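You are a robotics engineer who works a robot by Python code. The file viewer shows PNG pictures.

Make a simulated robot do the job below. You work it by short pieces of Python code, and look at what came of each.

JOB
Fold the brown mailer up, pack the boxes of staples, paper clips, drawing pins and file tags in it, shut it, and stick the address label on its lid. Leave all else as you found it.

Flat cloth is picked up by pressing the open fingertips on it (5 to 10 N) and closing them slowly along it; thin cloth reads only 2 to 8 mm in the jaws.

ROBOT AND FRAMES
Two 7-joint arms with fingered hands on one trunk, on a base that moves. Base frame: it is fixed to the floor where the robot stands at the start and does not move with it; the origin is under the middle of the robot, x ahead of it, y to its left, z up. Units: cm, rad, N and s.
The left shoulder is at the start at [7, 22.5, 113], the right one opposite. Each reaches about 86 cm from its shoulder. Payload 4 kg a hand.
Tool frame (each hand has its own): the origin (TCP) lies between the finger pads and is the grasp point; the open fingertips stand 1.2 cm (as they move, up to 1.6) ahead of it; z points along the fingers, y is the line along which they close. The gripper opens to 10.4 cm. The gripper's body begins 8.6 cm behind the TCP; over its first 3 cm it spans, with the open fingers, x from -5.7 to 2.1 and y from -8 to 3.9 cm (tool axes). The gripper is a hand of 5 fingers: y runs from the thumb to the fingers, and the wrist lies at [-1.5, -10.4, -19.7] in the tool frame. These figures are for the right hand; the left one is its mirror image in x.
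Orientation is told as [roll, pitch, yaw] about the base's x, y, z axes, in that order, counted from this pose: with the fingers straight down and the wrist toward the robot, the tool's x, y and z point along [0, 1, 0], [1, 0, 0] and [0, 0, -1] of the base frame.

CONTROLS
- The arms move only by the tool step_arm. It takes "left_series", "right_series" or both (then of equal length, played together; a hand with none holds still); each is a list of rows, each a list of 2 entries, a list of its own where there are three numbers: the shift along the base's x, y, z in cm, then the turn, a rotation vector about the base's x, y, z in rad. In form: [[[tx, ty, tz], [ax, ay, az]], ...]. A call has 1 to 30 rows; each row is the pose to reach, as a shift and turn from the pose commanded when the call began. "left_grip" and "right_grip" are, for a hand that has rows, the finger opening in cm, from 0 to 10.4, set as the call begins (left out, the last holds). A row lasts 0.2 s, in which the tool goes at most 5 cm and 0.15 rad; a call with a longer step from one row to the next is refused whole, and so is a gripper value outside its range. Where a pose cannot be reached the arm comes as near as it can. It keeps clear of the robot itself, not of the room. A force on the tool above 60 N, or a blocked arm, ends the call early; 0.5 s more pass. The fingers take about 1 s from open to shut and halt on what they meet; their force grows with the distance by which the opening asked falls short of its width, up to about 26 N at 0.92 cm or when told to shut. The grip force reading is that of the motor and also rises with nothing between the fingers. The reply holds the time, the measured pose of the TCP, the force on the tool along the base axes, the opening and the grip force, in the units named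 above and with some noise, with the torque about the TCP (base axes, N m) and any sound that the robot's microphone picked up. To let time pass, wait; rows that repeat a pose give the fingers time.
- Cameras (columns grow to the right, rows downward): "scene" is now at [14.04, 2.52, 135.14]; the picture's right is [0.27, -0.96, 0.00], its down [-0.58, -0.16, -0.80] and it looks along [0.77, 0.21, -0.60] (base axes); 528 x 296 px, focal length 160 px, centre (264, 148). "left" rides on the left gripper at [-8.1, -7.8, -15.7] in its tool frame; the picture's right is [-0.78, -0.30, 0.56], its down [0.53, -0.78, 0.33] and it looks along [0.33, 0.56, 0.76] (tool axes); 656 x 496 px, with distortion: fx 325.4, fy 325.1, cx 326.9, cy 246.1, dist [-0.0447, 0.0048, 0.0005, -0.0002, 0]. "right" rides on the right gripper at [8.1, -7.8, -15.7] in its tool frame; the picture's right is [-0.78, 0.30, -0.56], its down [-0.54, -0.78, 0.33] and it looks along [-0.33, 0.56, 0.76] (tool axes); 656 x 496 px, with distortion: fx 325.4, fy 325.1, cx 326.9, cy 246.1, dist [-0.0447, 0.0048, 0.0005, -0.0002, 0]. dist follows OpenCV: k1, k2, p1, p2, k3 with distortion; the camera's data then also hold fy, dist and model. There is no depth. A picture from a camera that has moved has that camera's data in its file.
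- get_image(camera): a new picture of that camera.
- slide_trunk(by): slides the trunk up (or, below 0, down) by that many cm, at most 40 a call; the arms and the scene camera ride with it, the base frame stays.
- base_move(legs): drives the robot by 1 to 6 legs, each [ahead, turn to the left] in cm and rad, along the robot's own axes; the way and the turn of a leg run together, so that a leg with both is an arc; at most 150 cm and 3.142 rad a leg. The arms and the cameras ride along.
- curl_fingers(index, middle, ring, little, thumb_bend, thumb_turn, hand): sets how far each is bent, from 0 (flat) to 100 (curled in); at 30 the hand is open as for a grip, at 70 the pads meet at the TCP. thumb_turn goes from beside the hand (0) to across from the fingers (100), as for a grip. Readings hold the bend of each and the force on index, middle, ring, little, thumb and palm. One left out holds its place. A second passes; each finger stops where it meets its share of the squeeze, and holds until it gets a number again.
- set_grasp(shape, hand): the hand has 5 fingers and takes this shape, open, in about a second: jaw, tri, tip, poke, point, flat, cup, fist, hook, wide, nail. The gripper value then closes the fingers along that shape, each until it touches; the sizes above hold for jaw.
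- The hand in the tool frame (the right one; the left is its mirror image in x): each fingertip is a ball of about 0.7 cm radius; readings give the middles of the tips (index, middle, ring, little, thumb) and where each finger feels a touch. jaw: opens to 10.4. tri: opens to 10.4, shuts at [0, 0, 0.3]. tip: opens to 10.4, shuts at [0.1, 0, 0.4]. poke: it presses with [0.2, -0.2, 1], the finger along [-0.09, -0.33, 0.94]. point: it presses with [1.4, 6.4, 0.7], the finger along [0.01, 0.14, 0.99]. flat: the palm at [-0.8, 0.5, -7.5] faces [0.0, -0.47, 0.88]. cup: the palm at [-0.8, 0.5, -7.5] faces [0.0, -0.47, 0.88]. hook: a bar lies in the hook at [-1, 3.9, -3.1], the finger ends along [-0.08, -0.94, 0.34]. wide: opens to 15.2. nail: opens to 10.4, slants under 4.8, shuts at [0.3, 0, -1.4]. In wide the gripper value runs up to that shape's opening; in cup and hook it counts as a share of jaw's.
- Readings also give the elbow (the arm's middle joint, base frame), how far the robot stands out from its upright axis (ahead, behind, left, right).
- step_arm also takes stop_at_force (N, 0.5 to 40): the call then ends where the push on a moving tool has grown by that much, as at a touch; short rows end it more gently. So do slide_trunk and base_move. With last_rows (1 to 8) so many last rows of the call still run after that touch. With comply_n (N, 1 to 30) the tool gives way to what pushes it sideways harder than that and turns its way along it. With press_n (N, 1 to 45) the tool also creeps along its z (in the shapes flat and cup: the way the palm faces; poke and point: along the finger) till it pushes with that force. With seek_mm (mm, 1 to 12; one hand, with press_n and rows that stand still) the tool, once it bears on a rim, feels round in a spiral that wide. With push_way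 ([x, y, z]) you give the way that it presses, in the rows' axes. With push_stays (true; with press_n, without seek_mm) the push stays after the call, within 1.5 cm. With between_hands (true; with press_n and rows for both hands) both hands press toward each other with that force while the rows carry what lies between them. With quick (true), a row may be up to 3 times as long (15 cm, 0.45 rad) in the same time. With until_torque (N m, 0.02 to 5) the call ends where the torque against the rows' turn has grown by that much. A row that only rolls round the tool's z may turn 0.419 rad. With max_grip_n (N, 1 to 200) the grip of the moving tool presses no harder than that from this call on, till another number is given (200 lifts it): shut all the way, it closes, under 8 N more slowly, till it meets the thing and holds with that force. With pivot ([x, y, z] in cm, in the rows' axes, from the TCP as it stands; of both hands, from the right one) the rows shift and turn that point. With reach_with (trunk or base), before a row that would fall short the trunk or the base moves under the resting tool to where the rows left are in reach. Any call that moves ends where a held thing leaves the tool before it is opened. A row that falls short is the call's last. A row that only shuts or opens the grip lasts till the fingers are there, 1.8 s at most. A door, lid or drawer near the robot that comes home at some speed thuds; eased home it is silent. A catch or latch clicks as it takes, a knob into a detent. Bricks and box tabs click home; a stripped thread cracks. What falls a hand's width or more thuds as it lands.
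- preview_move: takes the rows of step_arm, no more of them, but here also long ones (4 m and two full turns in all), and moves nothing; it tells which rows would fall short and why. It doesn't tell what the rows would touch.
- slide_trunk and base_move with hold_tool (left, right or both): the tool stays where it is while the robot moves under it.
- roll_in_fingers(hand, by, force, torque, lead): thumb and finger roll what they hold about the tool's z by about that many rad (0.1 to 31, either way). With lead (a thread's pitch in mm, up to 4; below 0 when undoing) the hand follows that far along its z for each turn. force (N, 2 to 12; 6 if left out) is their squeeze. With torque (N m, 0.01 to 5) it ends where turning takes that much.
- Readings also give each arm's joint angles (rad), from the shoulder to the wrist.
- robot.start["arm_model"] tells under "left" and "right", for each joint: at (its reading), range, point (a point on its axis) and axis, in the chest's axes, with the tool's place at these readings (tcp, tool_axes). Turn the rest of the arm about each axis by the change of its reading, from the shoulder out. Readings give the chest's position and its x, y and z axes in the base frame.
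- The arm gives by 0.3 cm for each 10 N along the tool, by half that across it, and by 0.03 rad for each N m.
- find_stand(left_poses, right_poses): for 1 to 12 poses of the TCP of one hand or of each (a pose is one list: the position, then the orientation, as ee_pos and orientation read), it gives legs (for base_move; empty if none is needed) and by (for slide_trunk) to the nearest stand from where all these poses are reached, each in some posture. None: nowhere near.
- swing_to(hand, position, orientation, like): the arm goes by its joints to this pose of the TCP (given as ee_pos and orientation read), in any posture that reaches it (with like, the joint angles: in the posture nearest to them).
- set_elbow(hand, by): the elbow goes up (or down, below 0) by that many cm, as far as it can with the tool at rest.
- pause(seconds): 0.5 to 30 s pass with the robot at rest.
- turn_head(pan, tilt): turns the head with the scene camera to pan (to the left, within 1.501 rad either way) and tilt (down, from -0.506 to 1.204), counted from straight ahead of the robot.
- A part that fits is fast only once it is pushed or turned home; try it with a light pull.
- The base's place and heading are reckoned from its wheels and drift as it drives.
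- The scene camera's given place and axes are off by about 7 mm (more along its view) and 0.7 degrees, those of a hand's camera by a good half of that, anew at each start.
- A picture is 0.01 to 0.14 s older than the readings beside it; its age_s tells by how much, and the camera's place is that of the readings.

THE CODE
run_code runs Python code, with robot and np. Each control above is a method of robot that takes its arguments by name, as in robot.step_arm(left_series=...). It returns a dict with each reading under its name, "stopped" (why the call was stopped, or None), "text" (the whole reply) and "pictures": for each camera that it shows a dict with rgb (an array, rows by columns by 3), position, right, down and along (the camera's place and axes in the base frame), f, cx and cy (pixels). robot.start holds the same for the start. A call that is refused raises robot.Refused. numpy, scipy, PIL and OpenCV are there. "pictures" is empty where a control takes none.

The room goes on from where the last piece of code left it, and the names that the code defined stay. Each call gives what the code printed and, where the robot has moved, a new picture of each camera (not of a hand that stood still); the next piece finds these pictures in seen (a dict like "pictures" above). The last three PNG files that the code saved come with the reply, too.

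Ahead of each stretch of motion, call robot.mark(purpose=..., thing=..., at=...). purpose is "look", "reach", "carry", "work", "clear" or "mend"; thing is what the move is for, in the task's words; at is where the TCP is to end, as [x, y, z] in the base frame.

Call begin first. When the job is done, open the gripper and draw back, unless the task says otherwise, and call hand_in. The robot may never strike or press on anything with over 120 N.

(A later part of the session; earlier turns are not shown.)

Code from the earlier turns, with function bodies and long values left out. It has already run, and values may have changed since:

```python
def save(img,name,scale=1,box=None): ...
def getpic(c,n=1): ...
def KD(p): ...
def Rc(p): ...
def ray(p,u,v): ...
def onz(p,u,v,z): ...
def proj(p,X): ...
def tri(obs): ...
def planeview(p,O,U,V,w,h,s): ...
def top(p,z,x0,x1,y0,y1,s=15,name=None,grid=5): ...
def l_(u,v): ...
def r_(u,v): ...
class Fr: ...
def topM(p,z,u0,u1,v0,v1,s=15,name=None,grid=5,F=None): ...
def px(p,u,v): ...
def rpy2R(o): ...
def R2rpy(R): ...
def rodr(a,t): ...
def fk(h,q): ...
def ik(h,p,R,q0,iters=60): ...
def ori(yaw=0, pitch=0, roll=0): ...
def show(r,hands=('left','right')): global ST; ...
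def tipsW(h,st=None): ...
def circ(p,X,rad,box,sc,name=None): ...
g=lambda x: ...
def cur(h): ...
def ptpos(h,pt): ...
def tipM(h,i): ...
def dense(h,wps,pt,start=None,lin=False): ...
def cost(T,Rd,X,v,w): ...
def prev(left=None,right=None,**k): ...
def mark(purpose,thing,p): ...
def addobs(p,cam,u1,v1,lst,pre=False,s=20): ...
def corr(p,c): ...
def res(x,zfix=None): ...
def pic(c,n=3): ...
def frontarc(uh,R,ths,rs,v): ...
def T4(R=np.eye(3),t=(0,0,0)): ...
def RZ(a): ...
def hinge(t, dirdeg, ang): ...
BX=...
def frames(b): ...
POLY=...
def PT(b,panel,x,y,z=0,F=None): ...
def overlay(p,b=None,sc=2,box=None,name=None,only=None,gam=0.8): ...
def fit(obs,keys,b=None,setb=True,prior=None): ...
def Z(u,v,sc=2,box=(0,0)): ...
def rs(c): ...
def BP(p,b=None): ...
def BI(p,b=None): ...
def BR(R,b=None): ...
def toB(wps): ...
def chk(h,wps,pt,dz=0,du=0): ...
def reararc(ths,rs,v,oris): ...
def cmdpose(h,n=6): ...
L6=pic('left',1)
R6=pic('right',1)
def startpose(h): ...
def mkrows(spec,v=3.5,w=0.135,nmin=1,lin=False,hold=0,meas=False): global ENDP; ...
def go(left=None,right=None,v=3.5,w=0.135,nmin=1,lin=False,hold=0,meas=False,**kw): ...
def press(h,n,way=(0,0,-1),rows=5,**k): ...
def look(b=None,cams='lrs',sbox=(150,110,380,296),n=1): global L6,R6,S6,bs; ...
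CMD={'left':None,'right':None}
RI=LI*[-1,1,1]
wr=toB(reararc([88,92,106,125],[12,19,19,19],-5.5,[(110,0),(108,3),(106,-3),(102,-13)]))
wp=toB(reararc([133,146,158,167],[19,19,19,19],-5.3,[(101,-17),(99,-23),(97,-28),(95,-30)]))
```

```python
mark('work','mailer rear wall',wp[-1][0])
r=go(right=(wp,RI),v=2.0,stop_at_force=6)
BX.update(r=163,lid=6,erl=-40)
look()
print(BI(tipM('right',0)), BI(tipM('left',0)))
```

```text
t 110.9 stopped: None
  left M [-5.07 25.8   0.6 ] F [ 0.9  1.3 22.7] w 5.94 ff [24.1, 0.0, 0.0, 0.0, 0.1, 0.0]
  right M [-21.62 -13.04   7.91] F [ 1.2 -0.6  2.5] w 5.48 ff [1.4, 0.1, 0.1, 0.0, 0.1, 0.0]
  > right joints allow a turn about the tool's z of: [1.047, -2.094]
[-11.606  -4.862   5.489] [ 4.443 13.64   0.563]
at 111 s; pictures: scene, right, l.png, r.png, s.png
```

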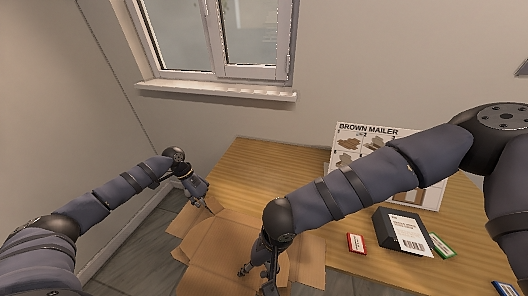

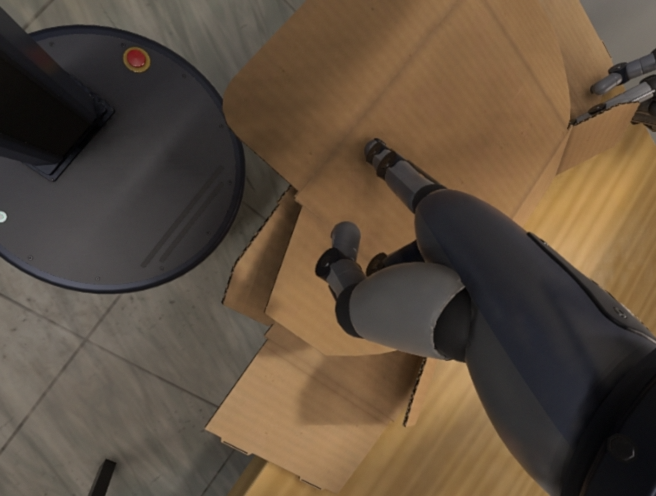

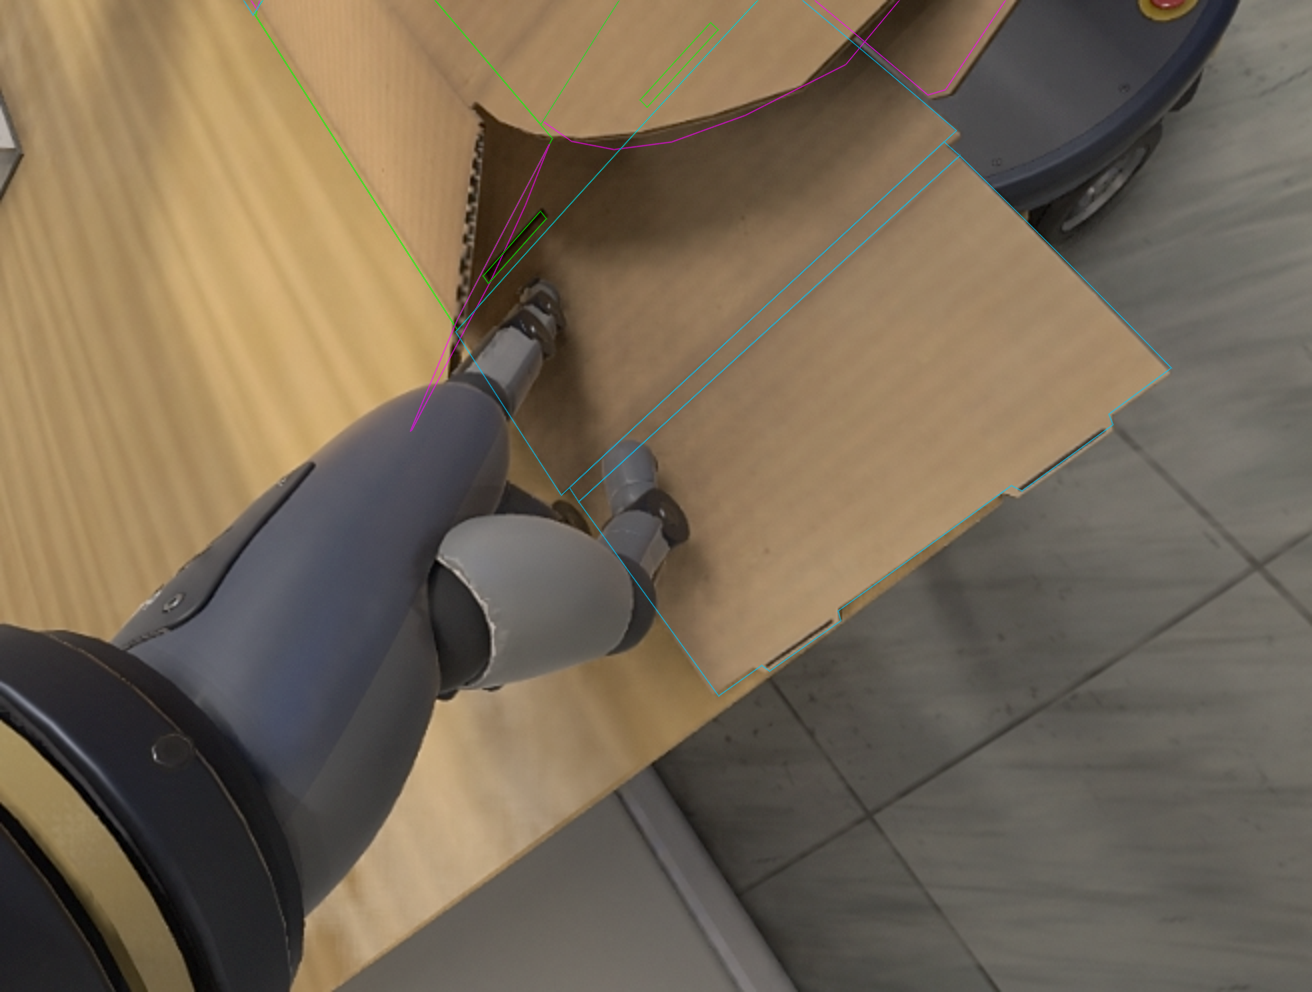

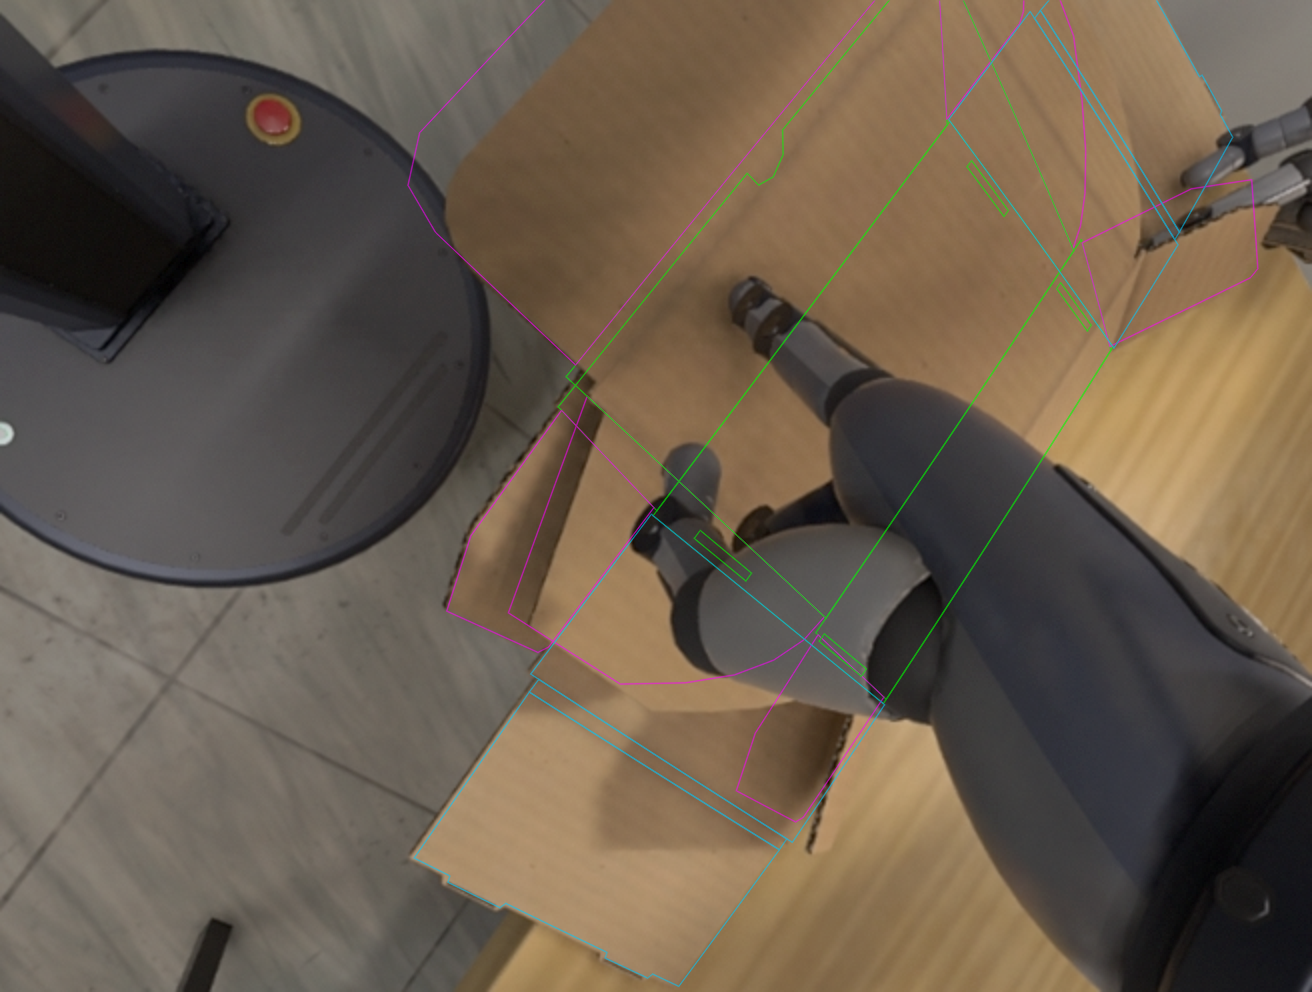

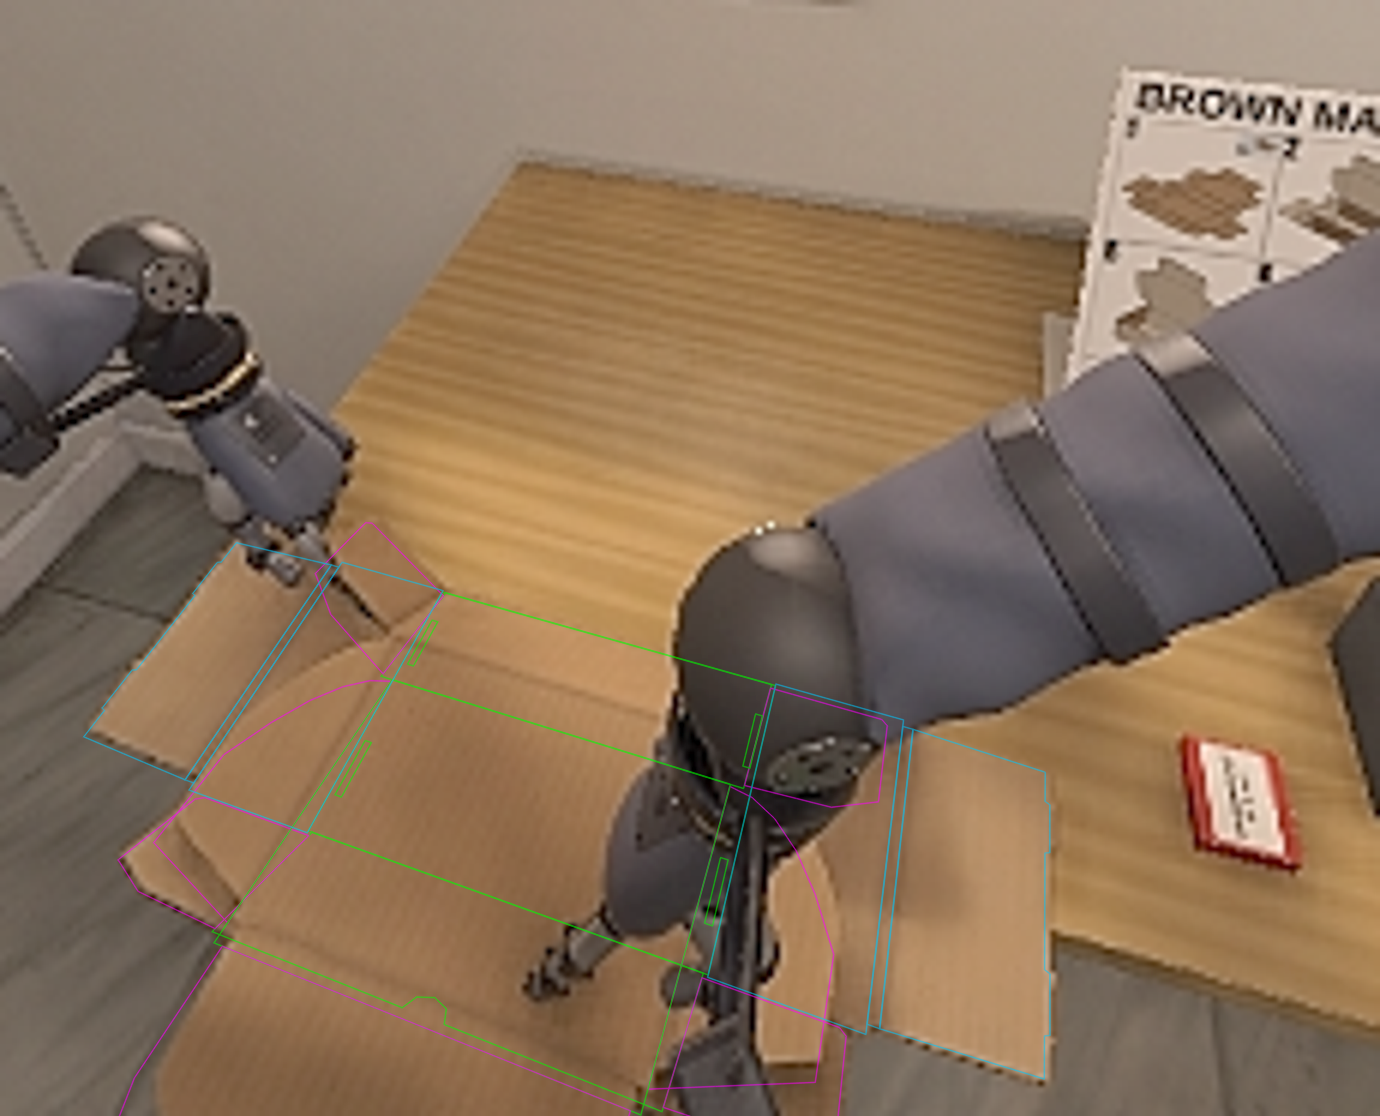

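```python
obs=[(L6,'r',(7.65,11.2),Z(480,108)),(R6,'r',(7.65,11.2),Z(1140,250)),(R6,'dr',(6.7,11.73),Z(527,622)),(R6,'dr',(6.7,6.6),Z(650,712)),(R6,'t',(0,-10),Z(597,385))]
fit(obs,['r','lid'])
overlay(R6,name='r.png');overlay(L6,name='l.png')
print(ST['right_ft_force'],ST['left_ft_force'])
```

```text
{'r': 144.04, 'lid': 36.13} res [9.3 2.6 3.6 1.4 2.9]
[1.3, -0.1, 2.5] [0.4, 1.5, 22.7]
at 111 s; pictures: r.png, l.png
```

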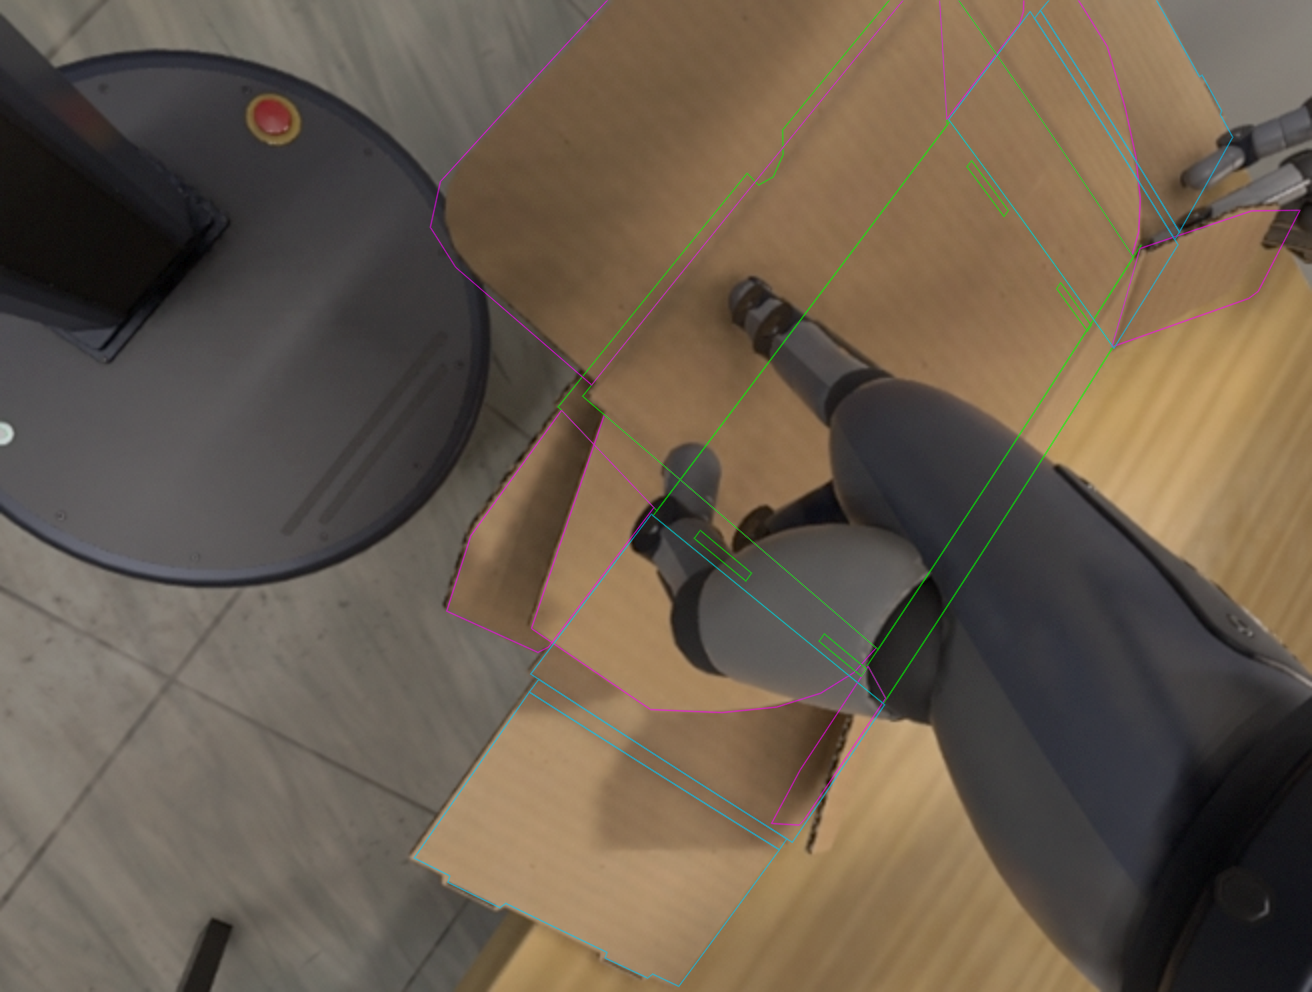

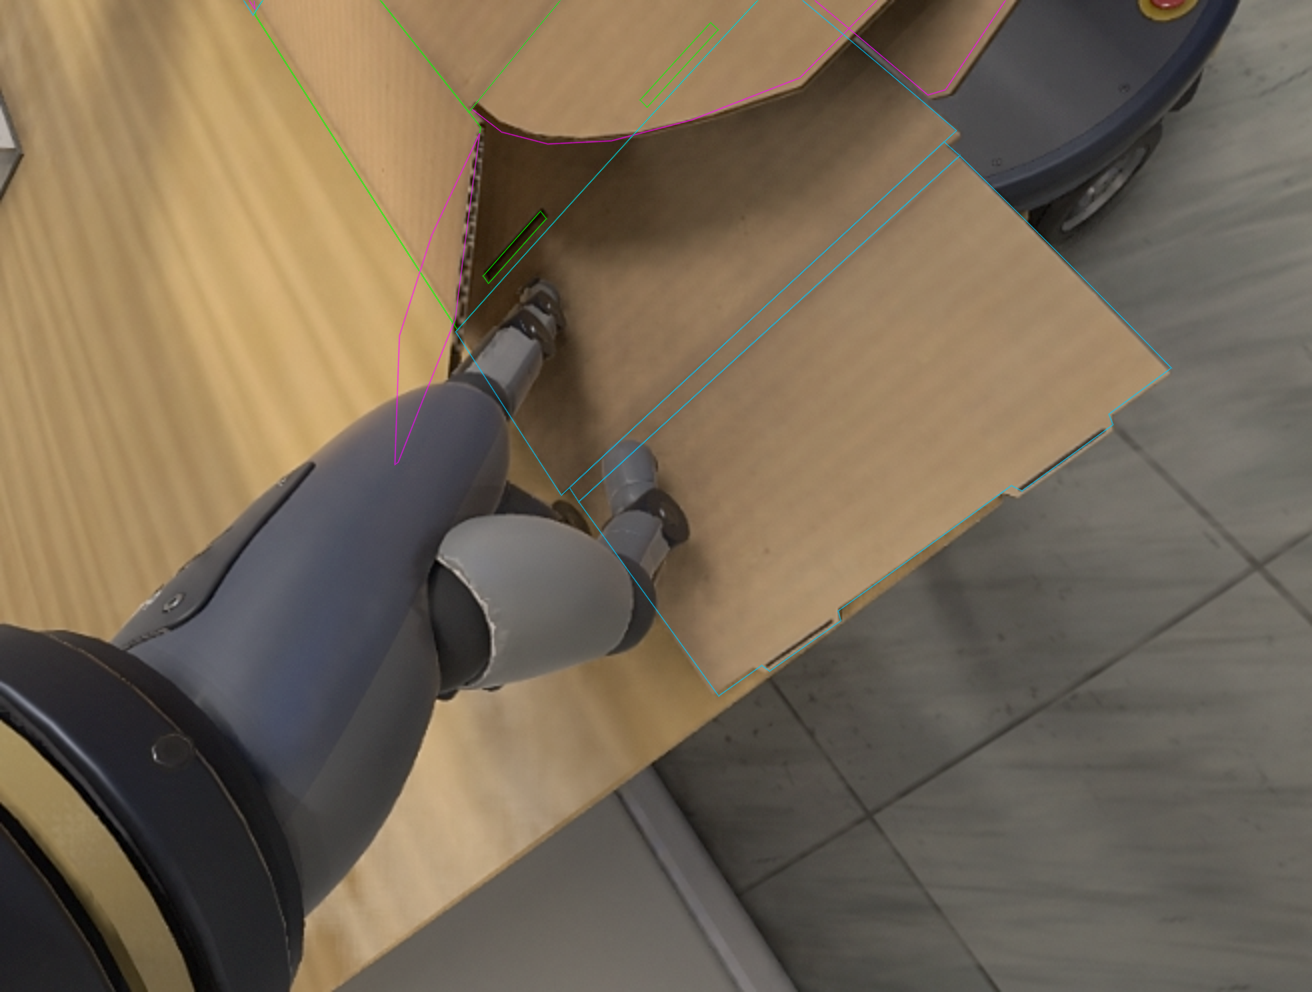

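```python
wp=toB([((-5,-4.9,4.7),ori(96,-32)),((-0.5,-4.9,3.6),ori(97,-34)),((1.05,-4.9,2.25),ori(97,-35))])
chk('right',wp,RI)
mark('work','mailer rear wall',wp[-1][0])
r=go(right=(wp,RI),v=2.0,stop_at_force=9)
BX.update(r=167,lid=5,erl=-45)
look(cams='lr')
print(BI(tipM('right',0)), BI(tipM('left',0)))
```

```text
['d41 m0.53', 'd45 m0.52', 'd46 m0.51']
t 115.5 stopped: stopped in row 6 (right hand): the force on the tool changed by as much as was asked; the commanded pose now lies on the row's line, as far along as the tool got
  left M [-5.11 25.8   0.62] F [ 0.4  0.1 22.9] w 5.99 ff [23.3, 0.0, 0.0, 0.0, 0.0, 0.1]
  right M [-12.7  -11.85   7.82] F [-3.7 -0.3  6.9] w 4.94 ff [7.2, 0.0, 0.0, 0.0, 0.1, 0.0]
  > right joints allow a turn about the tool's z of: [1.222, -1.745]
  > stopped in row 6 (right hand): the force on the tool changed by as much as was asked; the commanded pose now lies on the row's line, as far along as the tool got
[-2.03  -4.253  4.974] [ 4.507 13.64   0.587]
at 115 s; pictures: scene, right, l.png, r.png
```

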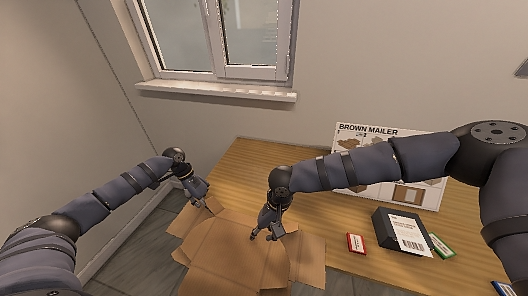

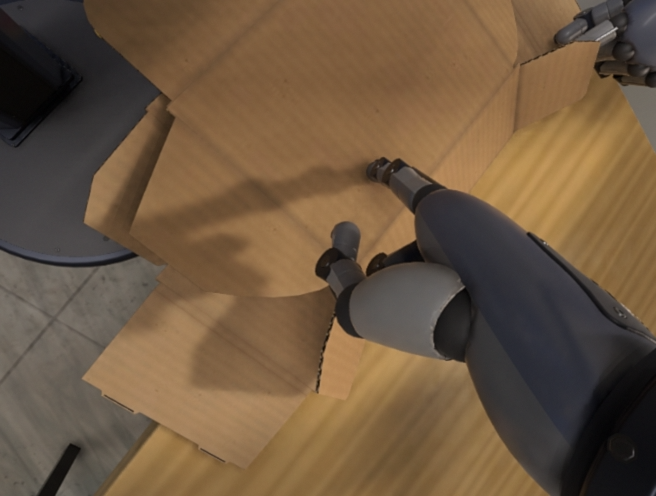

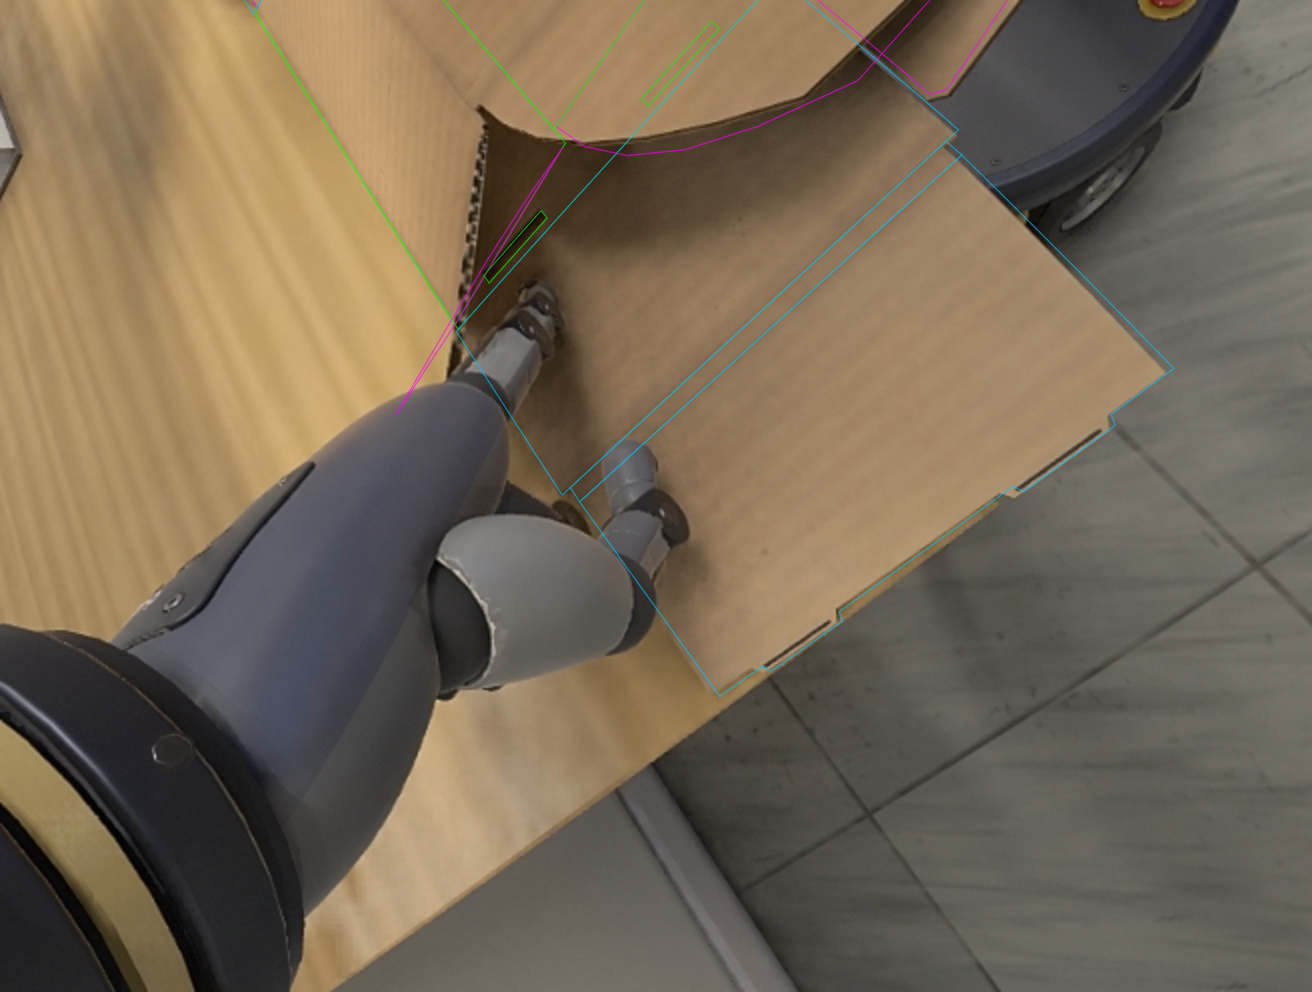

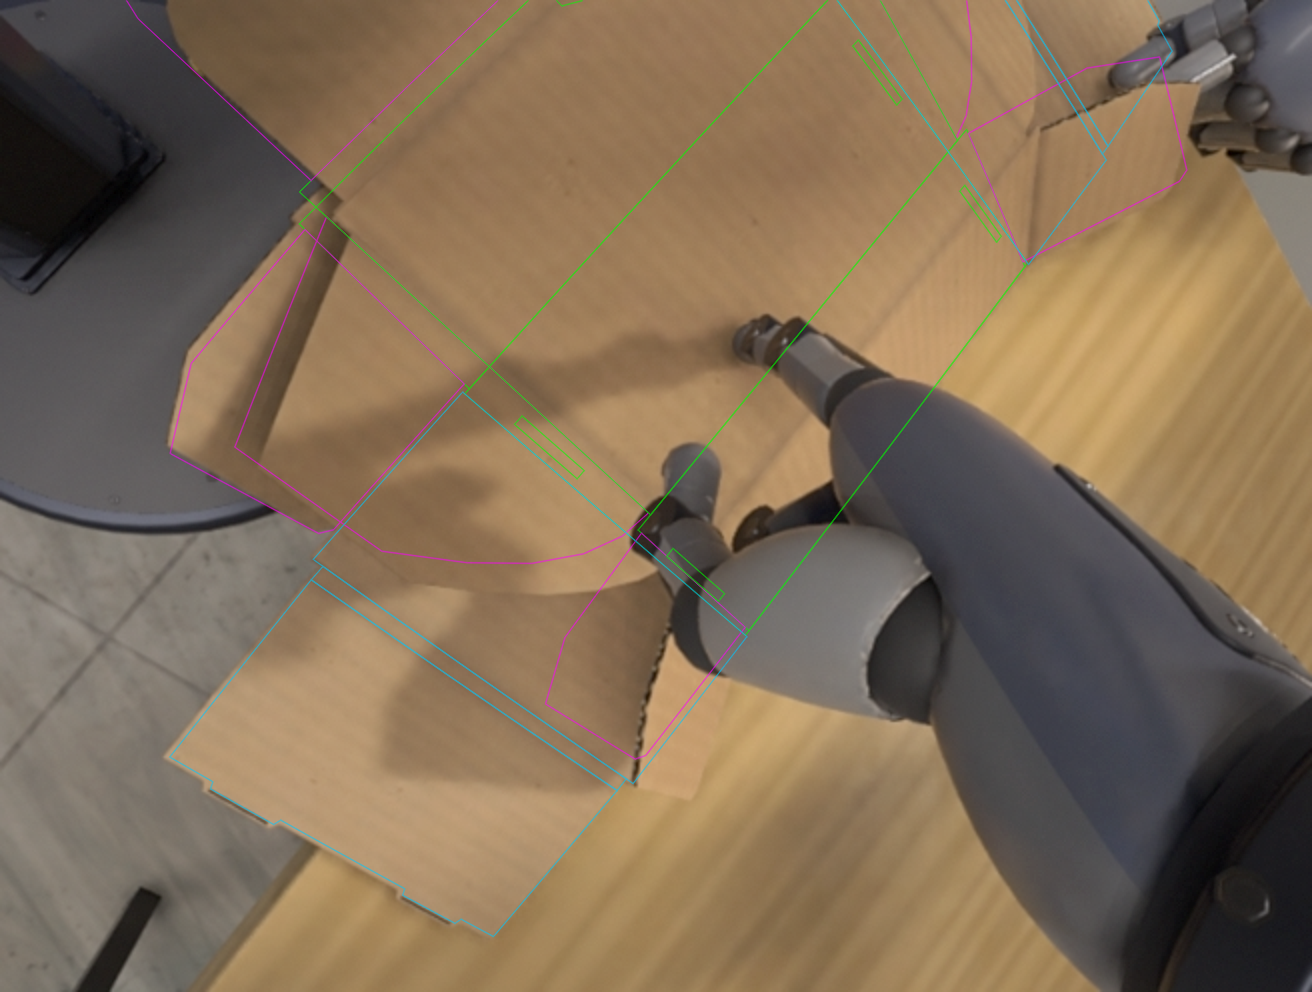

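```python
p0=ptpos('right',RI)
r=go(right=([(p0+[-1.6,0,-1.9],None)],RI),v=0.5,meas=True,stop_at_force=8)
look(cams='')
print(BI(tipM('right',0)), BI(tipM('left',0)))
BX.update(r=155,lid=20,erl=-40,err=-40)
overlay(R6,name='r.png');overlay(L6,name='l.png');
```

```text
t 116.6 stopped: stopped in row 3 (right hand): the force on the tool changed by as much as was asked; the commanded pose now lies on the row's line, as far along as the tool got
  left M [-5.07 25.8   0.59] F [-0.1  0.6 22.7] w 5.99 ff [23.3, 0.0, 0.0, 0.1, 0.0, 0.0]
  right M [-12.55 -12.01   7.82] F [-0.6  1.8  5.5] w 4.94 ff [5.2, 0.1, 0.0, 0.1, 0.0, 0.0]
  > right joints allow a turn about the tool's z of: [1.222, -1.745]
  > stopped in row 3 (right hand): the force on the tool changed by as much as was asked; the commanded pose now lies on the row's line, as far along as the tool got
[-2.427 -4.502  5.1  ] [ 4.486 13.51   0.651]
at 117 s; pictures: scene, r.png, l.png
```

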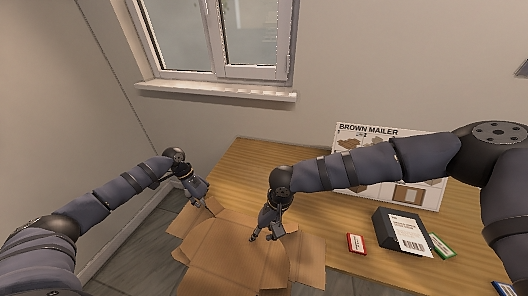

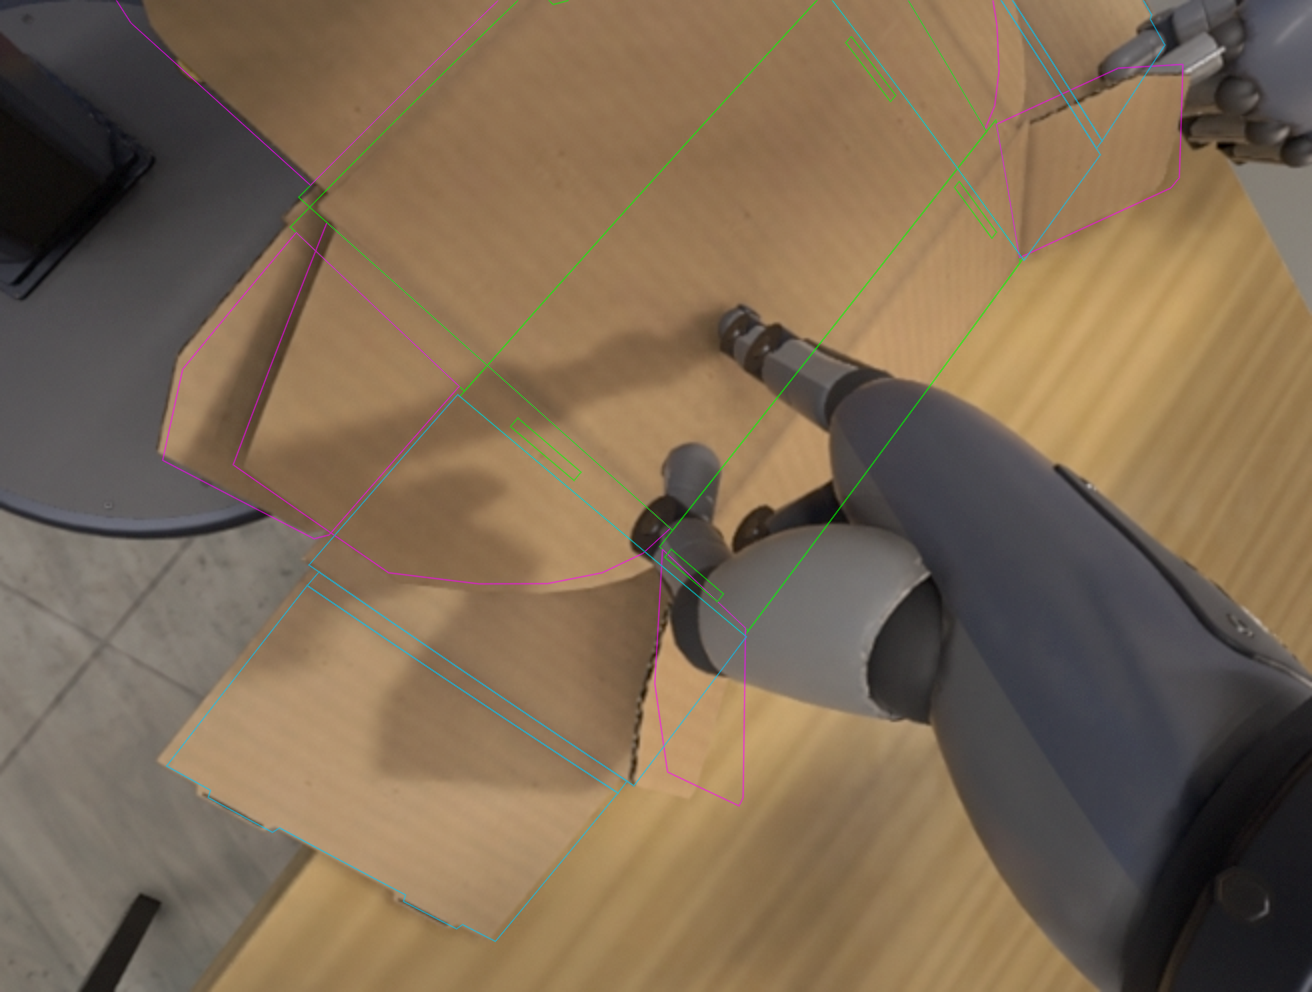

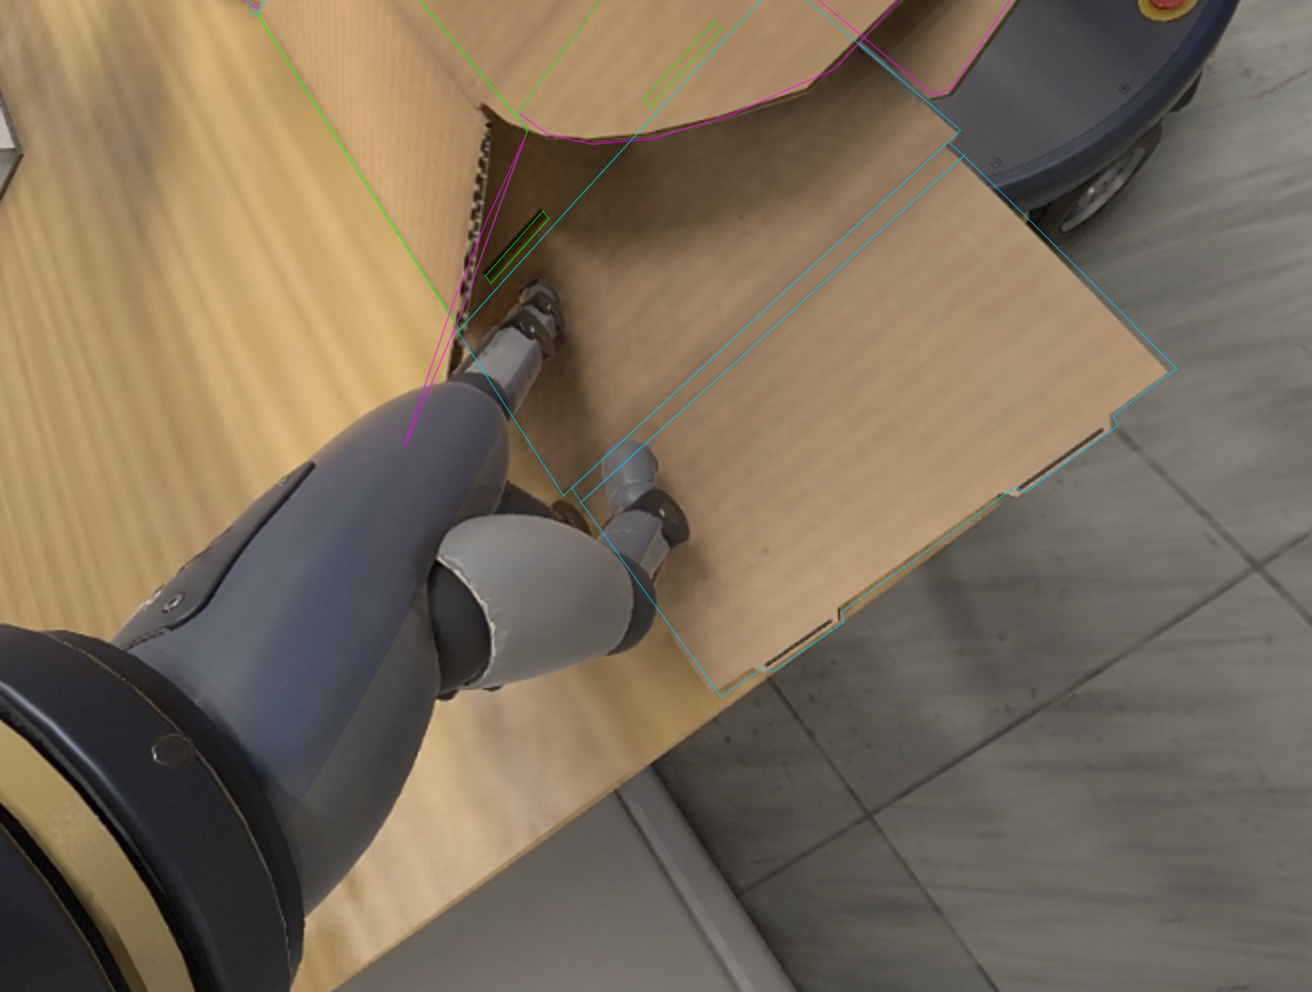

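```python
wp=toB(reararc([145,128,110,92,75],[12,13.3,14,14,14],-4.5,[(98,-30),(100,-24),(102,-18),(104,-14),(105,-13)]))
wp2=toB([((13.5,-9,13.3),ori(105,-13)),((13.5,-20,13.5),ori(98,-15))])
chk('right',wp+wp2,RI)
mark('work','mailer rear wall',wp[-1][0])
r=go(right=(wp,RI),v=1.7)
mark('clear','mailer rear wall',wp2[-1][0])
r=go(right=(wp2,RI),v=3.5)
BX.update(r=75,lid=11,erl=-5,err=-5)
look()
```

```text
['d43 m0.56', 'd43 m0.65', 'd46 m0.70', 'd49 m0.69', 'd53 m0.63', 'd53 m0.65', 'd49 m0.65']
t 120.4 stopped: None
  left M [-4.97 25.75  0.5 ] F [ 0.   0.1 23.2] w 5.99 ff [23.4, 0.1, 0.0, 0.1, 0.0, 0.0]
  right M [  2.74 -12.64  13.18] F [0.4 0.9 0. ] w 5.32 ff [0.0, 0.1, 0.1, 0.0, 0.0, 0.0]
  > right joints allow a turn about the tool's z of: [2.967, -1.222]
t 122.1 stopped: None
  left M [-4.97 25.75  0.5 ] F [ 0.6  1.1 24. ] w 5.99 ff [23.3, 0.0, 0.1, 0.1, 0.1, 0.0]
  right M [  2.89 -28.49  13.65] F [0.4 0.3 1. ] w 5.32 ff [0.0, 0.0, 0.0, 0.1, 0.0, 0.0]
  > right joints allow a turn about the tool's z of: [3.491, -2.269]
at 122 s; pictures: scene, right, l.png, r.png, s.png
```

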